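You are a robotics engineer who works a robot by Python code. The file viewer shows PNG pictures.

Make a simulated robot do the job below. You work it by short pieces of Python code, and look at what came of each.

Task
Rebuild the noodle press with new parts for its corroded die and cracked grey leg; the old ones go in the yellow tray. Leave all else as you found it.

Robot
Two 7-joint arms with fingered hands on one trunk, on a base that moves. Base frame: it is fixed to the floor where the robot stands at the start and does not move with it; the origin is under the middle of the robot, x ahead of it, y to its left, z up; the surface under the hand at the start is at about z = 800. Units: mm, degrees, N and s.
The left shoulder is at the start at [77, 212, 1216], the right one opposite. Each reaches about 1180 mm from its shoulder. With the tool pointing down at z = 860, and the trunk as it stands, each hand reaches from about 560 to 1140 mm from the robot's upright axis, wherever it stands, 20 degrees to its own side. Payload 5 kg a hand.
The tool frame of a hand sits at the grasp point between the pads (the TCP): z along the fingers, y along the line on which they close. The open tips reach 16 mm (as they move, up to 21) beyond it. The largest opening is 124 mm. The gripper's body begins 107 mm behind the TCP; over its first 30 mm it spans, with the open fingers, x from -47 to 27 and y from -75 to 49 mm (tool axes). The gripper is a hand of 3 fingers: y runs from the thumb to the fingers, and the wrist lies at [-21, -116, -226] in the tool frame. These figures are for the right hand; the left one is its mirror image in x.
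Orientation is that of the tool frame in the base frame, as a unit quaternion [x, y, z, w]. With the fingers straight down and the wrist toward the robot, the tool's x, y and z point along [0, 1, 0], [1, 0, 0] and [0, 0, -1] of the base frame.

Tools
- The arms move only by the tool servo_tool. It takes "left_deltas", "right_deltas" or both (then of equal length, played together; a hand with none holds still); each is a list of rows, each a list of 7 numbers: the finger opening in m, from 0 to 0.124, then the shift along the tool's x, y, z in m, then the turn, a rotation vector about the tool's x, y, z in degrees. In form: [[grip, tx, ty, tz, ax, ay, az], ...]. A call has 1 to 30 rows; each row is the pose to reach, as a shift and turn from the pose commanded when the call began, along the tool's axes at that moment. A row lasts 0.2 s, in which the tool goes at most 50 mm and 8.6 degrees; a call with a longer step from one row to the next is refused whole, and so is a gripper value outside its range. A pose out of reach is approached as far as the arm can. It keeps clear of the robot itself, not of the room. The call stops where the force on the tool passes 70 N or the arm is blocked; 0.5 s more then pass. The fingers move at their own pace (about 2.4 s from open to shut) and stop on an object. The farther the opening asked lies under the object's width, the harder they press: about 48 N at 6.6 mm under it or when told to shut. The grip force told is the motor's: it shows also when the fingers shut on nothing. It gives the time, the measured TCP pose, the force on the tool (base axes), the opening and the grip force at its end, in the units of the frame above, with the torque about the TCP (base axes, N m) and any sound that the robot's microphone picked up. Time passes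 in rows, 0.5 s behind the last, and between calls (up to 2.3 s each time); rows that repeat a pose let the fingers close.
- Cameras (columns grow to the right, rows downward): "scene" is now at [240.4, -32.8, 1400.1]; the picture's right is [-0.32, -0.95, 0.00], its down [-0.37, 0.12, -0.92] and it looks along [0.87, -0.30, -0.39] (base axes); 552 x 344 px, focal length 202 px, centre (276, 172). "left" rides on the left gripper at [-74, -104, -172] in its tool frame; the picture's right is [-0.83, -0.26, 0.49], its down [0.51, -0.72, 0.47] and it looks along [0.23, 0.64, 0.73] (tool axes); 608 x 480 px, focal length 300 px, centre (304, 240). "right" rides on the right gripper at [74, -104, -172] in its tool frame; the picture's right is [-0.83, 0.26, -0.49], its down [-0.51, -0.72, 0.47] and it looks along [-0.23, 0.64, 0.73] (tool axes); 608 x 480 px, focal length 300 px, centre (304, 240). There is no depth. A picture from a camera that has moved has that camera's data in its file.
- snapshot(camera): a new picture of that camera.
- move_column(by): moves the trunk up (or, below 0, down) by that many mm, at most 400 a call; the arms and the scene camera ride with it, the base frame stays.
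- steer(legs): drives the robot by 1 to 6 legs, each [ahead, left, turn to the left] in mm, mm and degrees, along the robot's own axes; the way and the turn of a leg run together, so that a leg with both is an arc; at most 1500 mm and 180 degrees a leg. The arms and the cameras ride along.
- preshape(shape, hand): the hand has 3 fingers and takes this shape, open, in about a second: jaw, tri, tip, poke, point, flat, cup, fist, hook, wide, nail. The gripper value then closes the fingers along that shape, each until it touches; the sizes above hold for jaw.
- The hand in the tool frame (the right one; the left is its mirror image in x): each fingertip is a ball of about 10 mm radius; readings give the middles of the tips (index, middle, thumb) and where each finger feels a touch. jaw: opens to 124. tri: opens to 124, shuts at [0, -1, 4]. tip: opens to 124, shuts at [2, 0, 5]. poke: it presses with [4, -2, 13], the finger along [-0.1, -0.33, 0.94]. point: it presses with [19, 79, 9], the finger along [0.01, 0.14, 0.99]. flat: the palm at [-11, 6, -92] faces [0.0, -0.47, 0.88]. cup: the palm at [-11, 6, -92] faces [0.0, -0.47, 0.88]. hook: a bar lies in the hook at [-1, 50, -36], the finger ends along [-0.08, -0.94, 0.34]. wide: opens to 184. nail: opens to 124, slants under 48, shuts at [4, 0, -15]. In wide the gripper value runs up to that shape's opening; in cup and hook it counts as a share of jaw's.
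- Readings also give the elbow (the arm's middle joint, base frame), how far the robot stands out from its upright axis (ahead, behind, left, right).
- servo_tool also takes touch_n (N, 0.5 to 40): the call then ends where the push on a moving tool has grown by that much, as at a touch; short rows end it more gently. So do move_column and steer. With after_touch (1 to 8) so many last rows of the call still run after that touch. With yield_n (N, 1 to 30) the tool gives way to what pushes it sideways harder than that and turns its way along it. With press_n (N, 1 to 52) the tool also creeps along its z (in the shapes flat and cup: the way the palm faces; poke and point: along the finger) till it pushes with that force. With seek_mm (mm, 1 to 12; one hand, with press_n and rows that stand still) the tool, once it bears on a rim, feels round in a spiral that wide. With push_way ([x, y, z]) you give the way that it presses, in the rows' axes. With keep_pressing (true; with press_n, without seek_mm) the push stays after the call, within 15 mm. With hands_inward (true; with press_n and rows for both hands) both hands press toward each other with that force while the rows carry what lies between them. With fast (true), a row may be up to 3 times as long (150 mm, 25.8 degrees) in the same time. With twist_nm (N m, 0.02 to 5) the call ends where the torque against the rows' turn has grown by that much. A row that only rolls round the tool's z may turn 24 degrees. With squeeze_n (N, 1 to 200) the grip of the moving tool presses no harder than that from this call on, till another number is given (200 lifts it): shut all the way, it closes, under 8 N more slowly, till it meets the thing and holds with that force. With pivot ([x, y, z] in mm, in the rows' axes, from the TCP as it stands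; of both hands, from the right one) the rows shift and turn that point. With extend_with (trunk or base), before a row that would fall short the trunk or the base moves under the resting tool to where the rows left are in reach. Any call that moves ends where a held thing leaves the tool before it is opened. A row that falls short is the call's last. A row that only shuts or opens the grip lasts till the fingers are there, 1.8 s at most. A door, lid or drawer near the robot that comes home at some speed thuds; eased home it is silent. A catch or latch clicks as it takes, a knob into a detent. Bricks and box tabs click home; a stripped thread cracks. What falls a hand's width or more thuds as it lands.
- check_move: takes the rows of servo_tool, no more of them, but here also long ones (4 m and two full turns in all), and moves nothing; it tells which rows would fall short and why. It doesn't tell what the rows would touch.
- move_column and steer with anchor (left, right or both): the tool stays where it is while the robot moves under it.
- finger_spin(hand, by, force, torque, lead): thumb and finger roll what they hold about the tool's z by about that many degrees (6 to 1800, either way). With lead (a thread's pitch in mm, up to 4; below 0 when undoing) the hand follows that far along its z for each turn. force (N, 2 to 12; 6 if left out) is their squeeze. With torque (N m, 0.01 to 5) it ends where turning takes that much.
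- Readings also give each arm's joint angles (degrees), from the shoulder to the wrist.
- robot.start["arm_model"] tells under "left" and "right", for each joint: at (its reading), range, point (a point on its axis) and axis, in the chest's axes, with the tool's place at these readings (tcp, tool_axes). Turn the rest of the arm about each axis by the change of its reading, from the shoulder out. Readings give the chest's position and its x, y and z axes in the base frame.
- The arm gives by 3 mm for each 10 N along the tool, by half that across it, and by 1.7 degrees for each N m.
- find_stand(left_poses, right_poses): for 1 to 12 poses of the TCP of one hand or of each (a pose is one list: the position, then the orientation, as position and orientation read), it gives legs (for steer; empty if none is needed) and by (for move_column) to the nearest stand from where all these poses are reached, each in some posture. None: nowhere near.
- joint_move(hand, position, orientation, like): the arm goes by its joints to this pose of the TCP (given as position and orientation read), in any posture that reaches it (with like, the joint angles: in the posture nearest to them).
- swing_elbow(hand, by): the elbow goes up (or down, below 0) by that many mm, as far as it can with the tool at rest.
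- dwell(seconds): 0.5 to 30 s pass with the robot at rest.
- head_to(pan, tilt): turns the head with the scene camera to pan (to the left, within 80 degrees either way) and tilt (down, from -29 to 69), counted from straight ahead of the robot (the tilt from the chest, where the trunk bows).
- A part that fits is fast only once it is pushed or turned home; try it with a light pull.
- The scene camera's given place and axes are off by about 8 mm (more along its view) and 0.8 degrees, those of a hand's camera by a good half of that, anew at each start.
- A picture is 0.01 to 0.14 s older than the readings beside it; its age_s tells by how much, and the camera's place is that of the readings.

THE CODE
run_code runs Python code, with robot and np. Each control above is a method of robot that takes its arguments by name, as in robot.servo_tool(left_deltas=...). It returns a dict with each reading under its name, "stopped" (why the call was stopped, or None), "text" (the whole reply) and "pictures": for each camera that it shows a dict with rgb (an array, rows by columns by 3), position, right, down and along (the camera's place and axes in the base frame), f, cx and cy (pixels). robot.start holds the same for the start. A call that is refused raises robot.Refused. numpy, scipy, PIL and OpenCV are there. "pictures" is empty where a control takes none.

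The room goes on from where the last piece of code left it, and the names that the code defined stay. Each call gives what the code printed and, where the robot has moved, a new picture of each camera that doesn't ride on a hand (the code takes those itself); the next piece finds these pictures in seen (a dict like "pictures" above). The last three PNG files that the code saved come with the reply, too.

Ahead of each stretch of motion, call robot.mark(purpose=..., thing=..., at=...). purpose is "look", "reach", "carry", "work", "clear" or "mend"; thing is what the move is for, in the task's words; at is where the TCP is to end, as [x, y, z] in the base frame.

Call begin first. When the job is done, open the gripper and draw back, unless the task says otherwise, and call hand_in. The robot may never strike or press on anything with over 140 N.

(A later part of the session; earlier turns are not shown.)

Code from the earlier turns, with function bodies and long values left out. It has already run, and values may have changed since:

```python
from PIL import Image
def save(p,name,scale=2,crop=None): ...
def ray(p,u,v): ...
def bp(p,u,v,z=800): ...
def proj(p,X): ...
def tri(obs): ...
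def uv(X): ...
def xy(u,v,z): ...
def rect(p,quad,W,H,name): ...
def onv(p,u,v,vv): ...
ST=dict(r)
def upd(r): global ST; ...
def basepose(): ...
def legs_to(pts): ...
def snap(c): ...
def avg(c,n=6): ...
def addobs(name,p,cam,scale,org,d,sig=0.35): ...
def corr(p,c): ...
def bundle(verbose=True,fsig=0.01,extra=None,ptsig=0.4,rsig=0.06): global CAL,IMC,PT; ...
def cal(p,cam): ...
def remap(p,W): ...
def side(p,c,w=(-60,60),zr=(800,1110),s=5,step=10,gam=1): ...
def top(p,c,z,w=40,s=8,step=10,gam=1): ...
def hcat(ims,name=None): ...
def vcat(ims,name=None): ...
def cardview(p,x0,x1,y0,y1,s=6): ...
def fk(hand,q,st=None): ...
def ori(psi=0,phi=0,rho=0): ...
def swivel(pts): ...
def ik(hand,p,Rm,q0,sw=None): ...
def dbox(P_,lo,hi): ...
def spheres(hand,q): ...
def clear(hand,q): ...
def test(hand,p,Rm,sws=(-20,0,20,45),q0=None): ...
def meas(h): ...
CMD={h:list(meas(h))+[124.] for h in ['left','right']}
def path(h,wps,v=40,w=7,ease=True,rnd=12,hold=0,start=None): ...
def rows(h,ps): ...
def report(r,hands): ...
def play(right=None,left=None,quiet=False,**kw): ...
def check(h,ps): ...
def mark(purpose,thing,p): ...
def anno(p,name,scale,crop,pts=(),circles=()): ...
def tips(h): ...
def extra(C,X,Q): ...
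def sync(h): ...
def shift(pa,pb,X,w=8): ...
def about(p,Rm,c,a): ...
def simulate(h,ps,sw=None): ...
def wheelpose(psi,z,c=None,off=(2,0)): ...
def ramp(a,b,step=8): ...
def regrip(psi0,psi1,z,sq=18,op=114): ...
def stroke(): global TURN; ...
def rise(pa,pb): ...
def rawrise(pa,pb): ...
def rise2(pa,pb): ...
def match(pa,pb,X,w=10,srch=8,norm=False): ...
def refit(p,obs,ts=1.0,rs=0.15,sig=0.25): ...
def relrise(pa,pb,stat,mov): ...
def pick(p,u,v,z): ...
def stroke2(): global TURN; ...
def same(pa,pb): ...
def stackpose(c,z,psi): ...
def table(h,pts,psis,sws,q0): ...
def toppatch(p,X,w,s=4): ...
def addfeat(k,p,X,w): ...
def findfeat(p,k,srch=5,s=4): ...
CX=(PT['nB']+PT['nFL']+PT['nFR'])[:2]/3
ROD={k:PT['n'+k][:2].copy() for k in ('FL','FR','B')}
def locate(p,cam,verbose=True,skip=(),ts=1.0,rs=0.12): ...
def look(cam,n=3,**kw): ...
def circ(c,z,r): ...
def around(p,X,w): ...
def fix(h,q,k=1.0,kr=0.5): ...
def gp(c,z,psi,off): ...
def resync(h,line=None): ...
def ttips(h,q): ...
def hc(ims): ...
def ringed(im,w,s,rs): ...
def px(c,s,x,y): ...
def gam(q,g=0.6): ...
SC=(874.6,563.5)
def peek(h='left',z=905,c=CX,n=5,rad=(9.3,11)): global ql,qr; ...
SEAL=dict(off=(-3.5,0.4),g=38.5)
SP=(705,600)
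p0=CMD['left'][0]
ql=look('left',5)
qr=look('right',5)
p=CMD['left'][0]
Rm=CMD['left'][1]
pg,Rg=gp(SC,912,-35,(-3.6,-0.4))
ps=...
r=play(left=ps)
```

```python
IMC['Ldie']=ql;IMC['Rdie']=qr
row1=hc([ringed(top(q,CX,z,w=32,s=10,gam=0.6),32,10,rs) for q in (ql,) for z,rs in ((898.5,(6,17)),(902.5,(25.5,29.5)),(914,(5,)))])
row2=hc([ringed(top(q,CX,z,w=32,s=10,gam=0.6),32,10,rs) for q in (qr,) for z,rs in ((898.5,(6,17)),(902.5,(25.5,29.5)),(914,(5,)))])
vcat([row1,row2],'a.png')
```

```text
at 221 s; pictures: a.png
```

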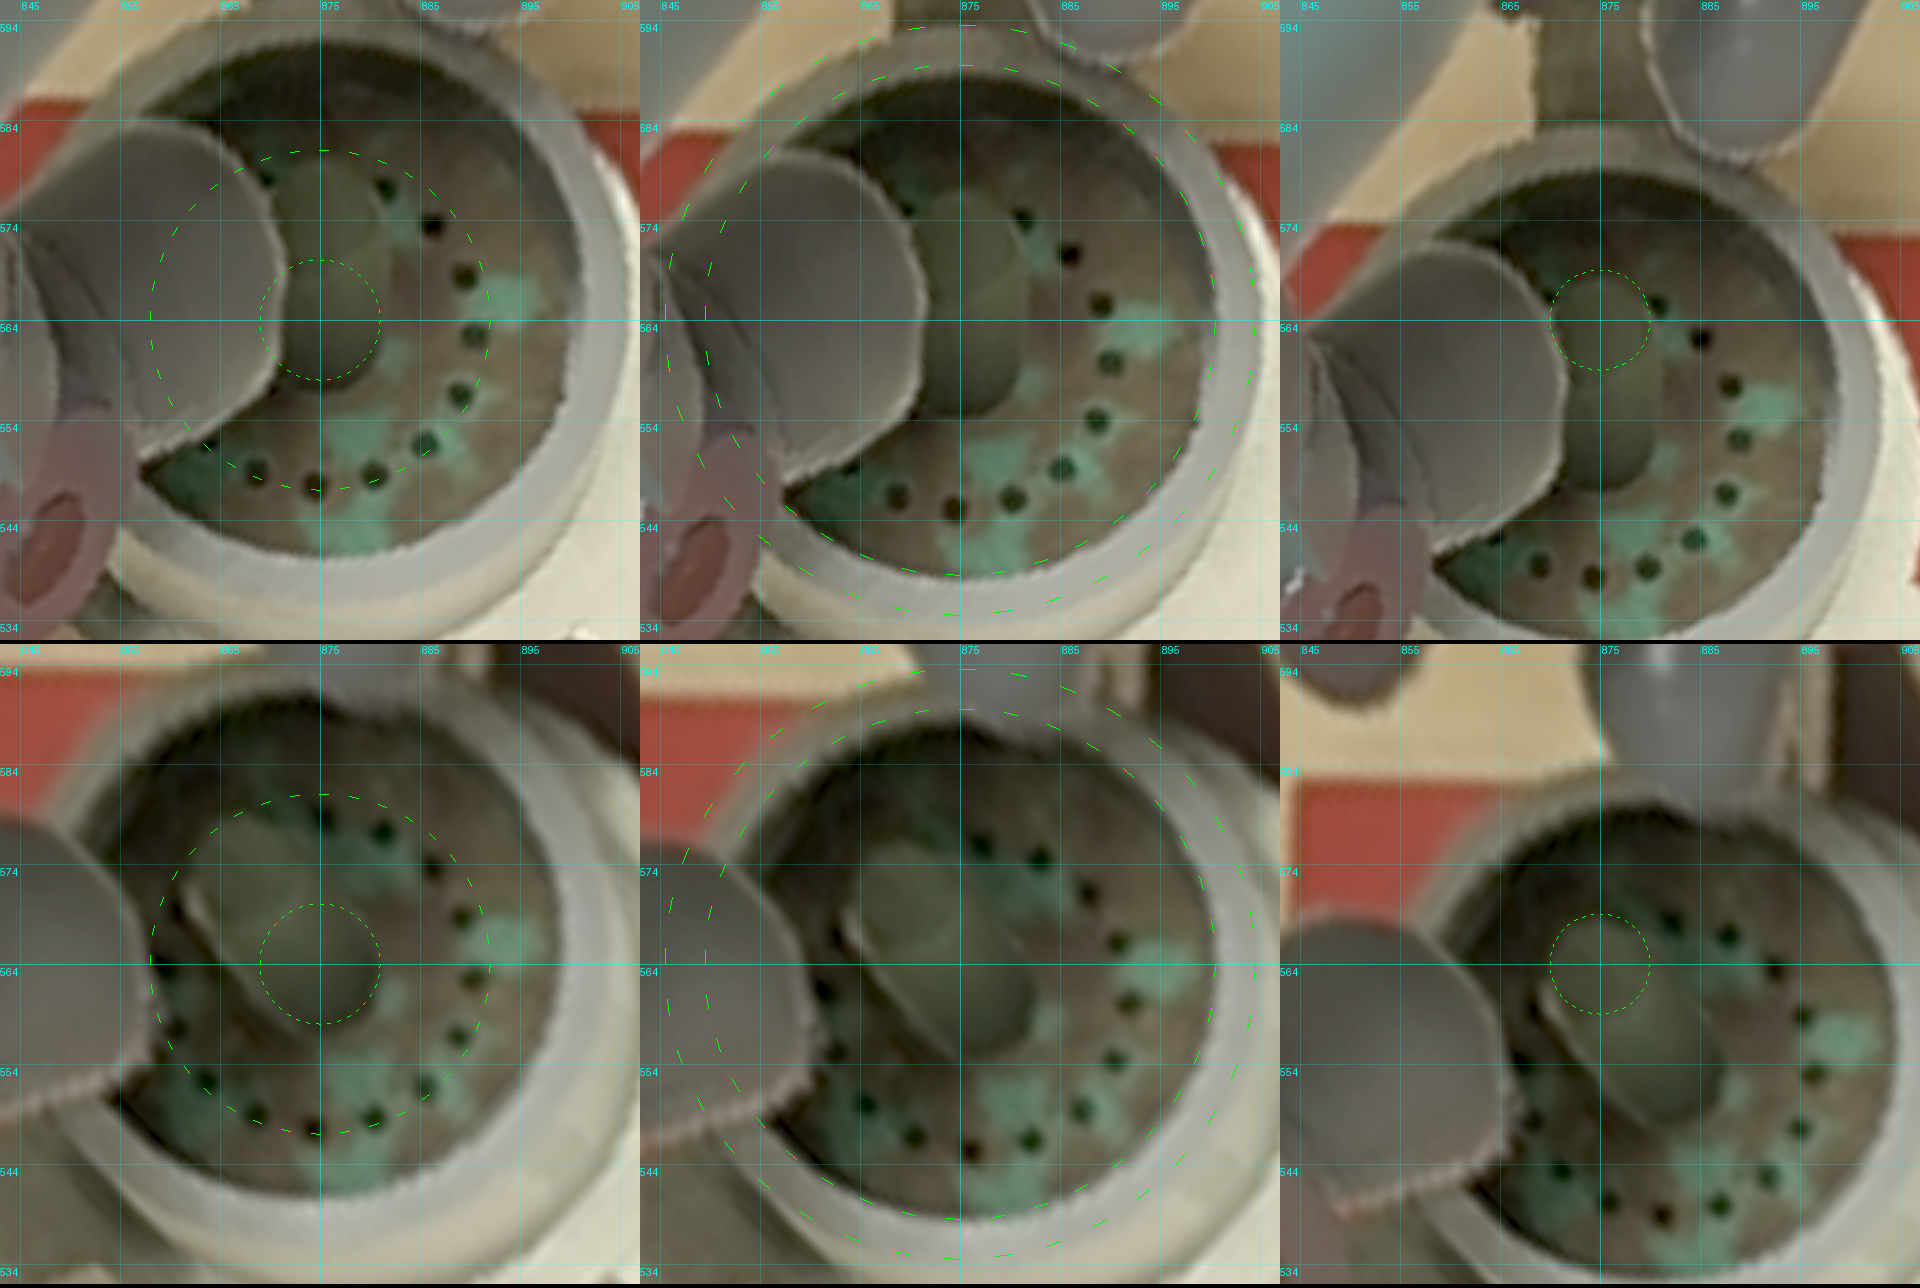

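```python
fix('left',ql)
DC=(875.0,563.2)
pg,Rg=gp(DC,894.6,-35,(-3.8,-0.4))
mark('reach','corroded die',pg)
r=play(left=path('left',[((pg[0],pg[1],903),Rg,20,5),(pg,Rg,18,3)],rnd=0),touch_n=4)
if r['stopped']: resync('left')
p,Rm=CMD['left'][:2]
r=play(left=[(p,Rm,0)]*3,squeeze_n=12)
peek(z=905)
```

```text
t 223.0 stopped None
  > left joints allow a turn about the tool's z of: [0.0, 0.0]
left pos [872.3 565.2 895.5] -cmd [ 0.1 -0.5  0.9] rot [-0.11, -0.34, 0.18] F [-0.2 -0.3  0. ] T [-0.01, 0.03, 0.04] gap 17.8 grip 0.1
   tips [[-4.9, 19.3, -13.6], [13.2, -3.9, -57.3], [-2.9, -19.6, -15.0]] q [93, 21, -117, 69, 80, -26, 25] sw 23 {'card': 78, 'shelf': 182, 'brk': 224, 'wall': 109, 'low': 960} chest [ 882.2 -283.9 1379.7]
t 224.6 stopped None
  > left_mean force: [0.85, 0.46, 0.28]
  > left_touch: [[-4.2, 6.1, -11.2], -, [-2.8, -6.8, -15.6]]
  > right_mean force: [-0.09, -0.06, -0.07]
  > left joints allow a turn about the tool's z of: [0.0, 0.0]
left pos [872.5 565.6 895.4] -cmd [ 0.4 -0.1  0.8] rot [0.12, -0.34, 0.18] F [ 0.2  1.  -0.5] T [-0.01, -0.01, 0.02] gap 7.5 grip 12.4
   tips [[-6.6, 13.0, -14.0], [13.0, -4.4, -68.6], [-2.5, -15.1, -17.1]] q [93, 21, -117, 69, 80, -26, 25] sw 23 {'card': 78, 'shelf': 182, 'brk': 224, 'wall': 109, 'low': 960} chest [ 882.2 -283.9 1379.7]
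locate left 9 res 0.17 tcp corr [ 0.8 -0.   0.4] rot [0.04, -0.03, -0.05]
locate right 12 res 0.13 tcp corr [ 0.1 -0.3 -0.5] rot [0.01, 0.02, -0.12]
true [873.3 565.6 895.8] cmd [872.1 565.7 894.6] tips [886.  572.5 909.9] [866.6 551.7 912.8] mid [876.3 562.1 911.4]
touch [[-4.2, 6.1, -11.2], None, [-2.8, -6.8, -15.6]] [array([880.1, 568.2, 907. ]), None, array([871.6, 558.4, 911.4])]
at 225 s; pictures: scene, a.png
```

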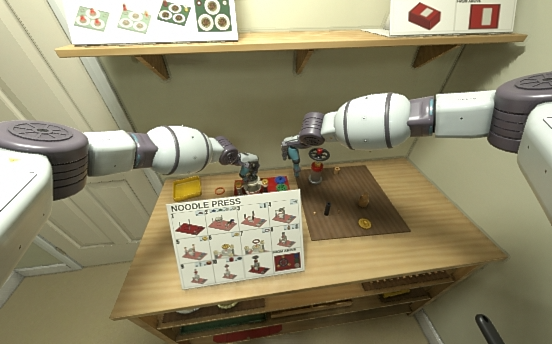

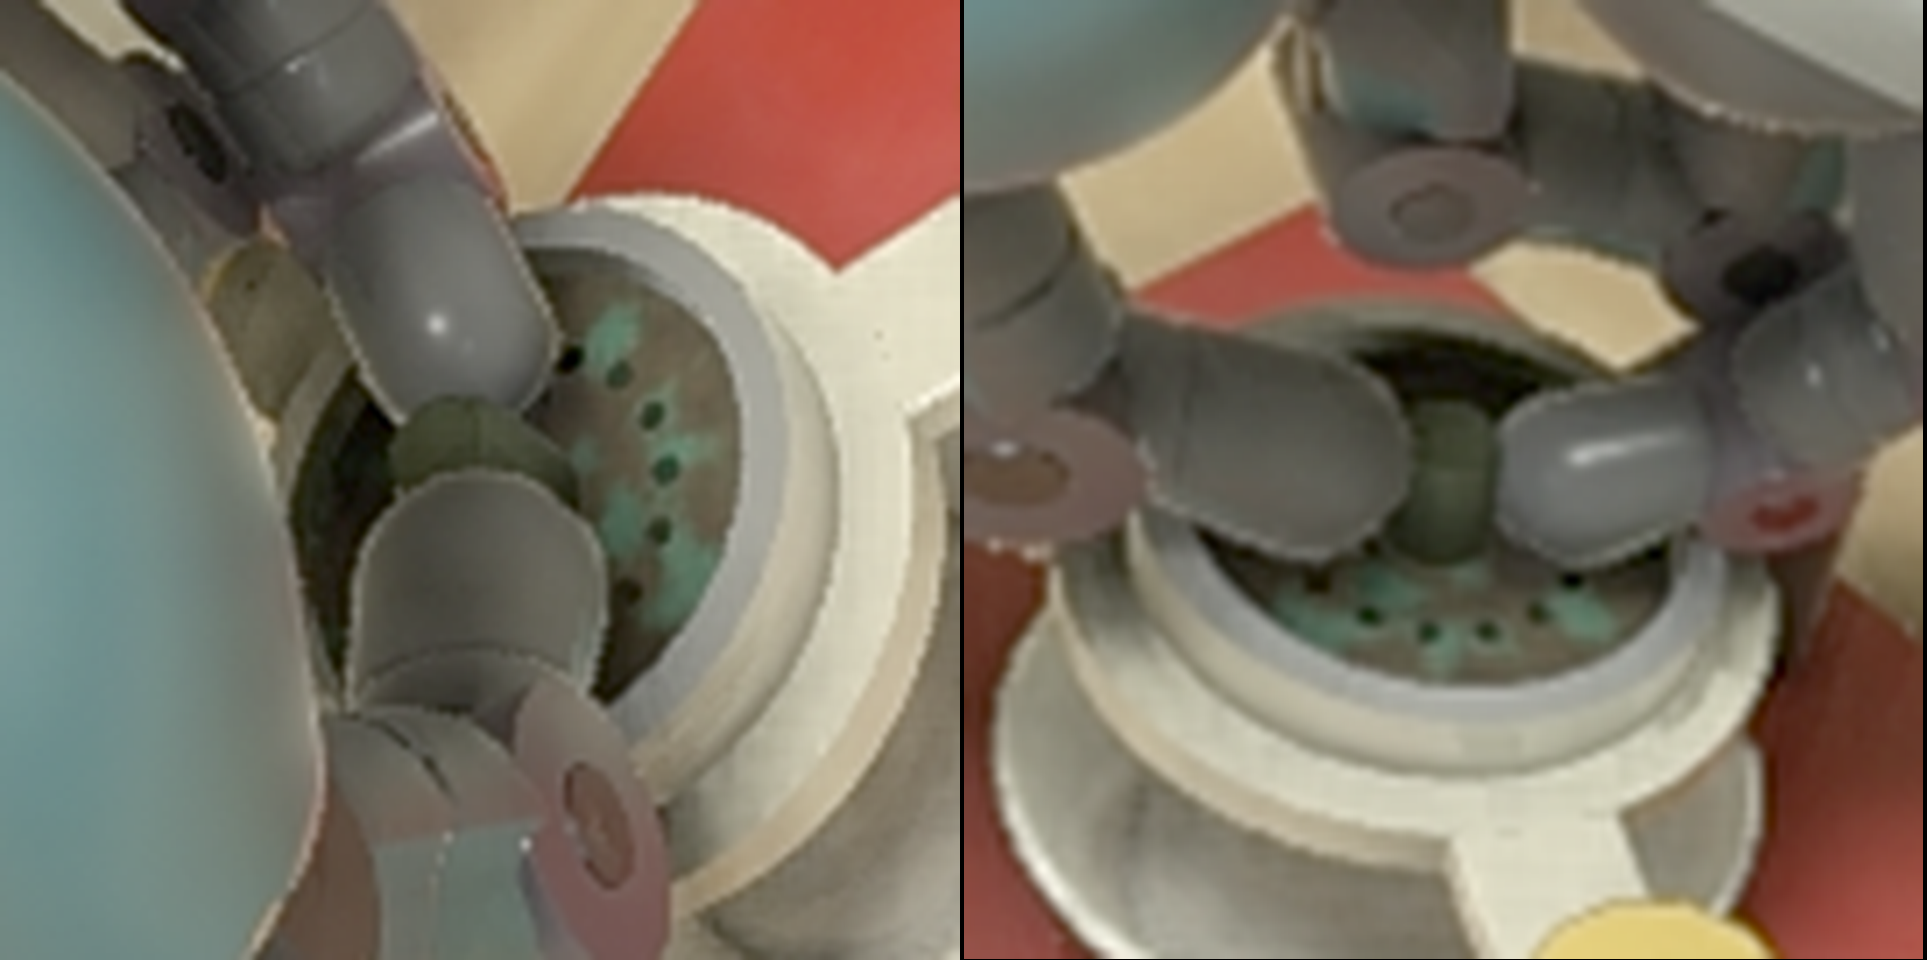

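```python
p,Rm=CMD['left'][:2]
mark('carry','corroded die',p+[0,0,12])
r=play(left=path('left',[(p+[0,0,12],Rm,0)],v=2.2),touch_n=5)
if r['stopped']: resync('left')
peek(z=910)
```

```text
t 226.4 stopped None
  > left_touch: [[-4.4, 5.5, -11.0], -, [-3.3, -6.6, -14.3]]
  > left joints allow a turn about the tool's z of: [0.0, 0.0]
left pos [872.3 564.5 906.4] -cmd [ 0.2 -1.2 -0.2] rot [0.0, -0.23, 0.18] F [ 1.   0.6 -2. ] T [0.07, -0.01, 0.0] gap 6.6 grip 12.8
   tips [[-6.6, 13.0, -14.0], [13.2, -3.5, -70.5], [-2.5, -15.1, -17.1]] q [94, 22, -117, 70, 80, -27, 25] sw 22 {'card': 86, 'shelf': 175, 'brk': 217, 'wall': 109, 'low': 971} chest [ 882.2 -283.8 1379.7]
locate left 9 res 0.19 tcp corr [-0.5  0.2 -0.1] rot [-0.03, -0.1, -0.06]
locate right 11 res 0.07 tcp corr [ 1.  -0.6 -0.5] rot [-0.07, 0.03, -0.05]
true [871.8 564.7 906.3] cmd [872.1 565.7 906.6] tips [884.6 571.6 920.3] [865.1 550.9 923.4] mid [874.8 561.3 921.9]
touch [[-4.4, 5.5, -11.0], None, [-3.3, -6.6, -14.3]] [array([878.5, 566.7, 917.3]), None, array([870.7, 557.4, 920.6])]
at 226 s; pictures: scene, a.png
```

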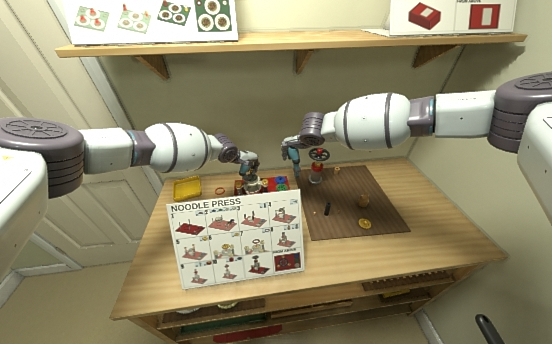

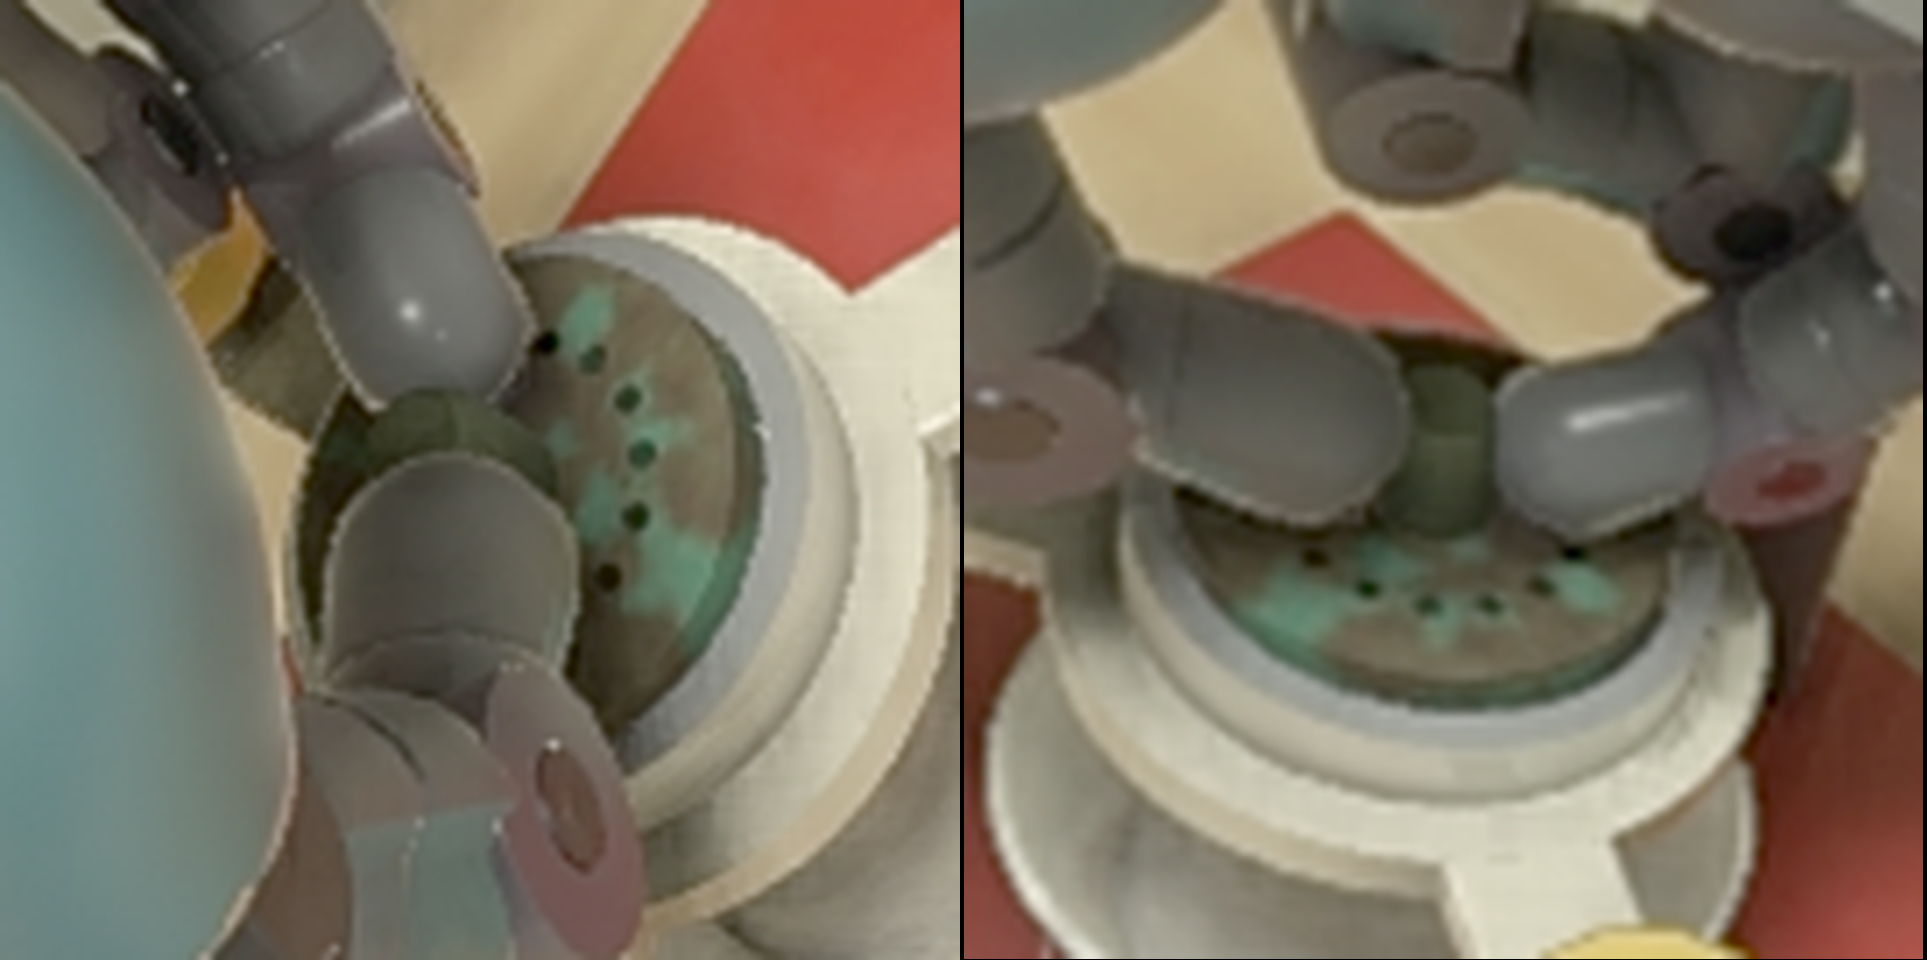

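```python
sc=cal(avg('scene',6),'scene');IMC['S7']=sc
TC=(555,625)
vcat([hc([top(q,TC,z,w=110,s=3,step=20) for z in (804,825,835)]) for q in (sc,IMC['Lseal'])],'a.png')
```

```text
at 226 s; pictures: a.png
```

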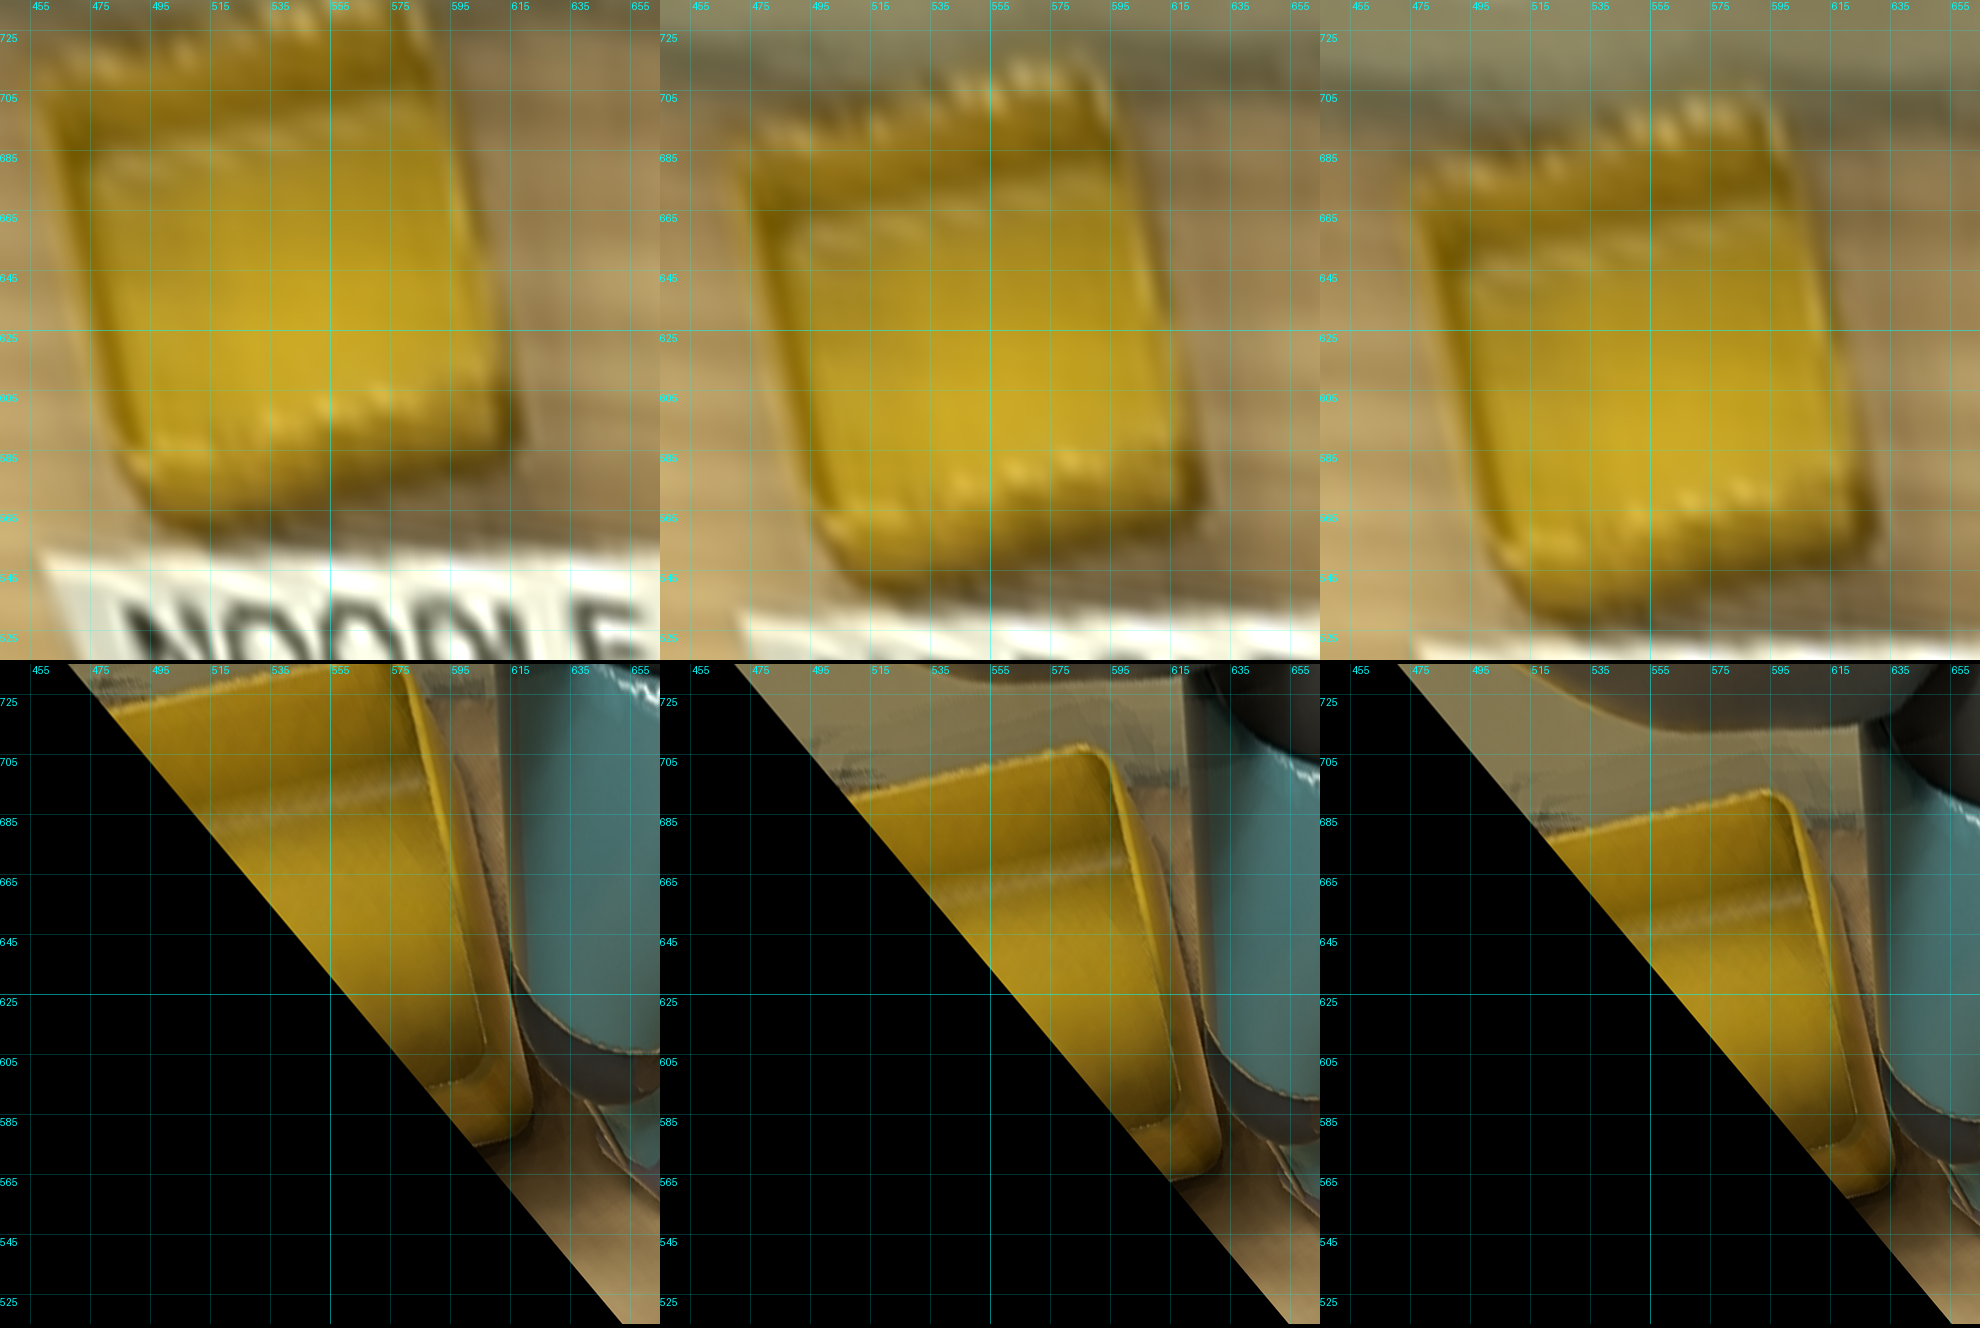

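```python
TRAY=dict(c=(547,632),a=11,h=62)
p0,Rm=CMD['left'][:2];p,Rg=gp((574,614),818,-35,(-4.2,-0.6))
mark('carry','corroded die',(p[0],p[1],807))
ps=path('left',[((p0[0],p0[1],940),Rg,0,14),((p[0]+30,p[1]-4,925),Rg,0,32),((p[0],p[1],870),Rg,0,28),(p,Rg,0,18)],rnd=8)
simulate('left',ps);check('left',ps)
```

```text
left n 18 worst {'card': 90, 'shelf': 153, 'brk': 192, 'wall': 57, 'low': 882} ikerr 0.0 qend [  82.   31. -110.   42.  132.  -30.  -47.]
every row is in reach
left fingertips at the last pose, as now bent (base frame): [[837.0, 164.0, 833.0], [815.0, 177.0, 889.0], [809.0, 158.0, 835.0]]
at 226 s; pictures: scene
```

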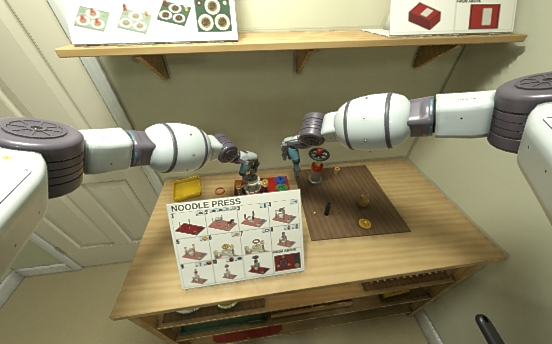

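```python
p,Rg=gp((574,614),832,-35,(-4.2,-0.6))
ps=path('left',[((p0[0],p0[1],940),Rg,0,14),((p[0]+30,p[1]-4,925),Rg,0,32),((p[0],p[1],875),Rg,0,28),(p,Rg,0,18)],rnd=8)
r=play(left=ps)
ql=look('left',4);IMC['Ltray']=ql
hcat([Image.fromarray(ql['rgb']).resize((1216,960),Image.LANCZOS),top(ql,TC,827,w=110,s=3,step=20)],'a.png')
```

```text
t 230.2 stopped None
  > left_touch: [[-3.2, 6.3, -11.2], -, [-2.3, -6.9, -12.8]]
  > left joints allow a turn about the tool's z of: [20.0, -10.0]
left pos [570.2 614.2 832.9] -cmd [-0.7 -2.7  0.9] rot [-0.12, 0.11, 0.02] F [ 0.7 -0.8 -1.6] T [0.01, -0.0, 0.02] gap 5.5 grip 12.0
   tips [[-6.6, 13.0, -14.0], [13.2, -3.5, -70.5], [-2.8, -13.7, -16.2]] q [78, 33, -97, 45, 115, -34, -39] sw 10 {'card': 110, 'shelf': 254, 'brk': 276, 'wall': 59, 'low': 896} chest [ 882.  -284.3 1380. ]
locate left too few []
at 230 s; pictures: scene, a.png
```

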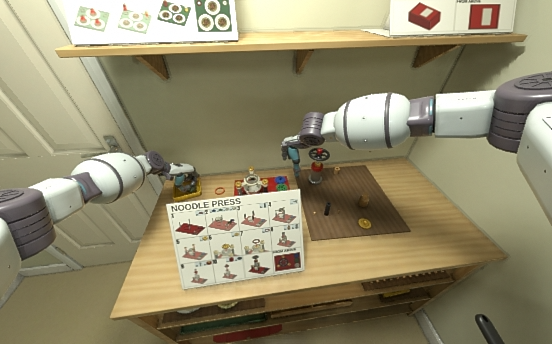

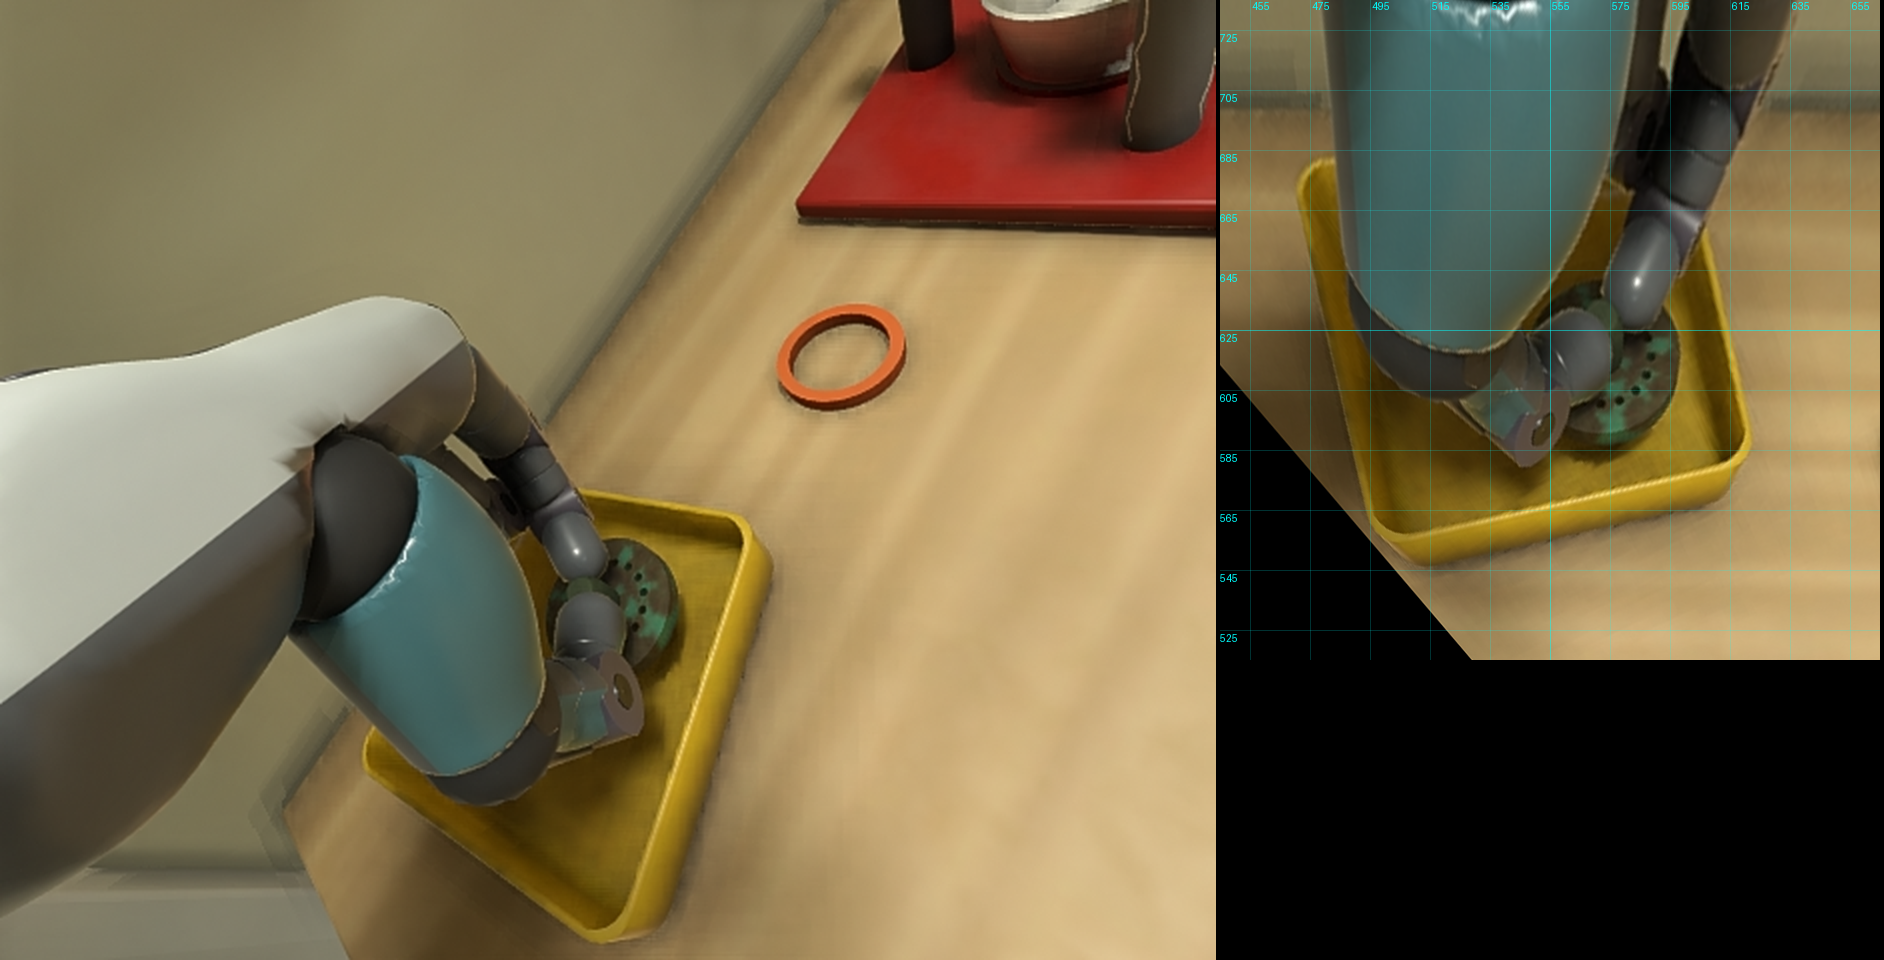

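```python
p,Rg=gp((568.5,622),803,-35,(-4.2,-0.6))
mark('carry','corroded die',(p[0],p[1],807))
r=play(left=path('left',[((p[0],p[1],817),Rg,0,6),(p,Rg,0,2)],ease=False,rnd=0),touch_n=3)
if r['stopped']: resync('left')
print(ST['left_touch'])
ql=look('left',4)
anno(gam(ql),'a.png',4,(180,200,430,470))
```

```text
t 232.6 stopped stopped in row 9 (left hand): the force on the tool changed by as much as was asked; the commanded pose now lies on the row's line, as far along as the tool got
  > left_touch: [[-2.9, 6.4, -11.7], -, [-3.2, -7.1, -14.0]]
  > left joints allow a turn about the tool's z of: [10.0, -10.0]
  > stopped in row 9 (left hand): the force on the tool changed by as much as was asked; the commanded pose now lies on the row's line, as far along as the tool got
left pos [564.1 622.9 810.8] -cmd [-1.3 -2.   7.8] rot [0.0, 0.0, 0.02] F [-0.2 -0.6  0.5] T [0.01, 0.01, 0.0] gap 6.0 grip 12.4
   tips [[-6.6, 13.0, -14.0], [13.2, -3.5, -70.5], [-2.8, -13.7, -16.2]] q [75, 30, -93, 37, 117, -36, -45] sw 8 {'card': 97, 'shelf': 270, 'brk': 285, 'wall': 50, 'low': 876} chest [ 882.  -284.6 1380.1]
[[-2.9, 6.4, -11.7], None, [-3.2, -7.1, -14.0]]
locate left too few []
at 233 s; pictures: scene, a.png
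```

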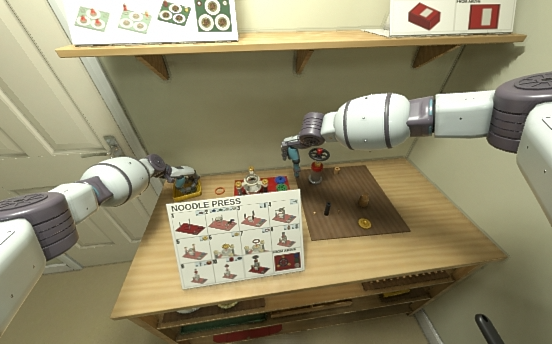

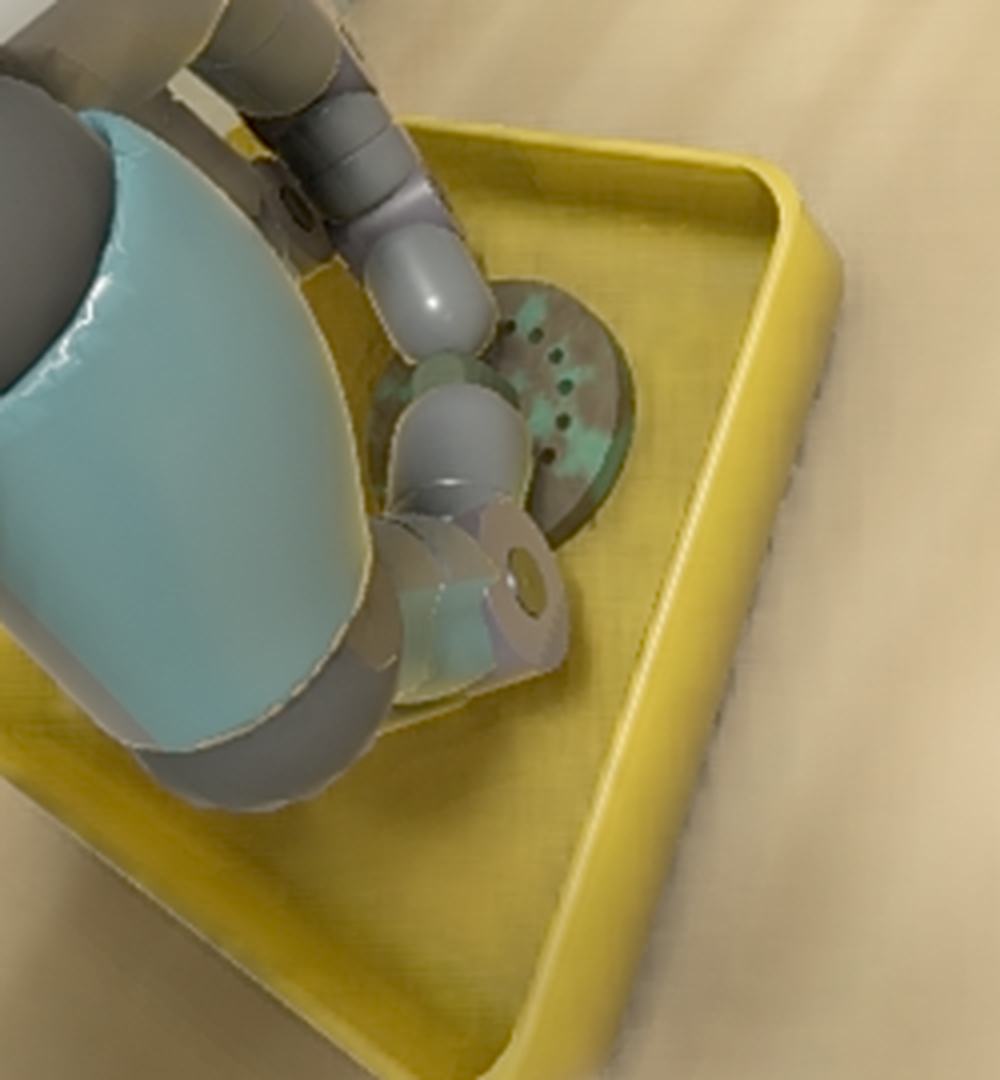

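```python
print(ROD)
q=IMC['Lseal']
hcat([side(q,ROD['FL'],w=(-30,30),zr=(800,925),s=8,step=5),side(q,ROD['B'],w=(-30,30),zr=(800,925),s=8,step=5),side(IMC['Rdie'],ROD['FR'],w=(-30,30),zr=(800,925),s=8,step=5),side(IMC['Ldie'],ROD['FR'],w=(-30,30),zr=(800,925),s=8,step=5)],'a.png')
def probe(h,c,z,psis,sw,q0=None):
    for psi in psis:
        q=ST[h+'_joint angles'] if q0 is None else q0;p0,R0=meas(h)
        for p,Rm,g in path(h,[((c[0],c[1],z),ori(psi),None)],start=[p0,R0,0]): q,e=ik(h,p,Rm,q,sw)
        print(h,np.round(c),z,psi,'err %.1f'%e,np.round(q).astype(int).tolist(),clear(h,q))
probe('left',ROD['FL'],885,(-35,-10,0,15,28),22)
probe('left',ROD['B'],885,(-35,-50,-65,-80),22)
probe('left',ROD['FR'],885,(-20,-35,-50),22)
probe('right',ROD['FR'],885,(-30,-15,0,10),17)
probe('right',ROD['B'],885,(10,40,55,70),17)
print([j['range'] for j in robot.start['arm_model']['left']['joints']] if 'joints' in robot.start['arm_model']['left'] else robot.start['arm_model']['left'].keys())
```

```text
{'FL': array([813.6, 530.3]), 'FR': array([935. , 527.3]), 'B': array([876.9, 633.9])}
left [814. 530.] 885 -35 err 0.0 [93, 29, -117, 77, 74, -25, 28] {'card': 56, 'shelf': 204, 'brk': 243, 'wall': 144, 'low': 949}
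left [814. 530.] 885 -10 err 0.0 [93, 27, -118, 82, 49, -40, 73] {'card': 49, 'shelf': 210, 'brk': 251, 'wall': 143, 'low': 949}
left [814. 530.] 885 0 err 0.0 [94, 26, -118, 82, 47, -47, 84] {'card': 44, 'shelf': 210, 'brk': 253, 'wall': 144, 'low': 949}
left [814. 530.] 885 15 err 0.0 [94, 23, -118, 81, 47, -57, 98] {'card': 43, 'shelf': 208, 'brk': 256, 'wall': 145, 'low': 949}
left [814. 530.] 885 28 err 0.0 [93, 20, -118, 79, 50, -65, 107] {'card': 47, 'shelf': 205, 'brk': 255, 'wall': 148, 'low': 949}
left [877. 634.] 885 -35 err 0.0 [89, 13, -115, 49, 103, -27, -1] {'card': 86, 'shelf': 180, 'brk': 224, 'wall': 40, 'low': 949}
left [877. 634.] 885 -50 err 0.0 [88, 11, -114, 40, 128, -33, -38] {'card': 91, 'shelf': 180, 'brk': 220, 'wall': 42, 'low': 949}
left [877. 634.] 885 -65 err 0.0 [85, 5, -114, 25, 144, -47, -66] {'card': 85, 'shelf': 185, 'brk': 226, 'wall': 44, 'low': 949}
left [877. 634.] 885 -80 err 11.7 [82, -2, -111, 9, 147, -60, -86] {'card': 74, 'shelf': 193, 'brk': 235, 'wall': 54, 'low': 951}
left [935. 527.] 885 -20 err 0.0 [93, 17, -118, 76, 54, -37, 66] {'card': 54, 'shelf': 201, 'brk': 257, 'wall': 146, 'low': 949}
left [935. 527.] 885 -35 err 0.0 [93, 18, -118, 74, 68, -28, 41] {'card': 59, 'shelf': 197, 'brk': 249, 'wall': 147, 'low': 949}
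left [935. 527.] 885 -50 err 0.0 [92, 18, -117, 69, 94, -24, 2] {'card': 67, 'shelf': 192, 'brk': 242, 'wall': 148, 'low': 949}
right [935. 527.] 885 -30 err 0.0 [90, 20, -113, 79, -132, 70, -73] {'card': 45, 'shelf': 214, 'brk': 256, 'wall': 151, 'low': 949}
right [935. 527.] 885 -15 err 0.0 [91, 23, -113, 81, -135, 60, -84] {'card': 40, 'shelf': 218, 'brk': 257, 'wall': 149, 'low': 949}
right [935. 527.] 885 0 err 0.0 [90, 26, -113, 82, -135, 50, -98] {'card': 41, 'shelf': 220, 'brk': 259, 'wall': 147, 'low': 949}
right [935. 527.] 885 10 err 0.0 [90, 28, -113, 82, -133, 43, -109] {'card': 46, 'shelf': 219, 'brk': 259, 'wall': 146, 'low': 949}
right [877. 634.] 885 10 err 0.0 [88, 13, -111, 55, -116, 38, -127] {'card': 75, 'shelf': 190, 'brk': 227, 'wall': 39, 'low': 949}
right [877. 634.] 885 40 err 16.2 [89, 14, -113, 53, -90, 26, -172] {'card': 83, 'shelf': 186, 'brk': 218, 'wall': 51, 'low': 950}
right [877. 634.] 885 55 err 46.5 [94, 14, -126, 59, -90, 16, -172] {'card': 88, 'shelf': 175, 'brk': 210, 'wall': 72, 'low': 951}
right [877. 634.] 885 70 err 73.2 [100, 10, -142, 63, -90, 2, -172] {'card': 89, 'shelf': 159, 'brk': 201, 'wall': 96, 'low': 947}
dict_keys(['at', 'range', 'point', 'axis', 'slides', 'tcp', 'tool_axes'])
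at 233 s; pictures: a.png
```

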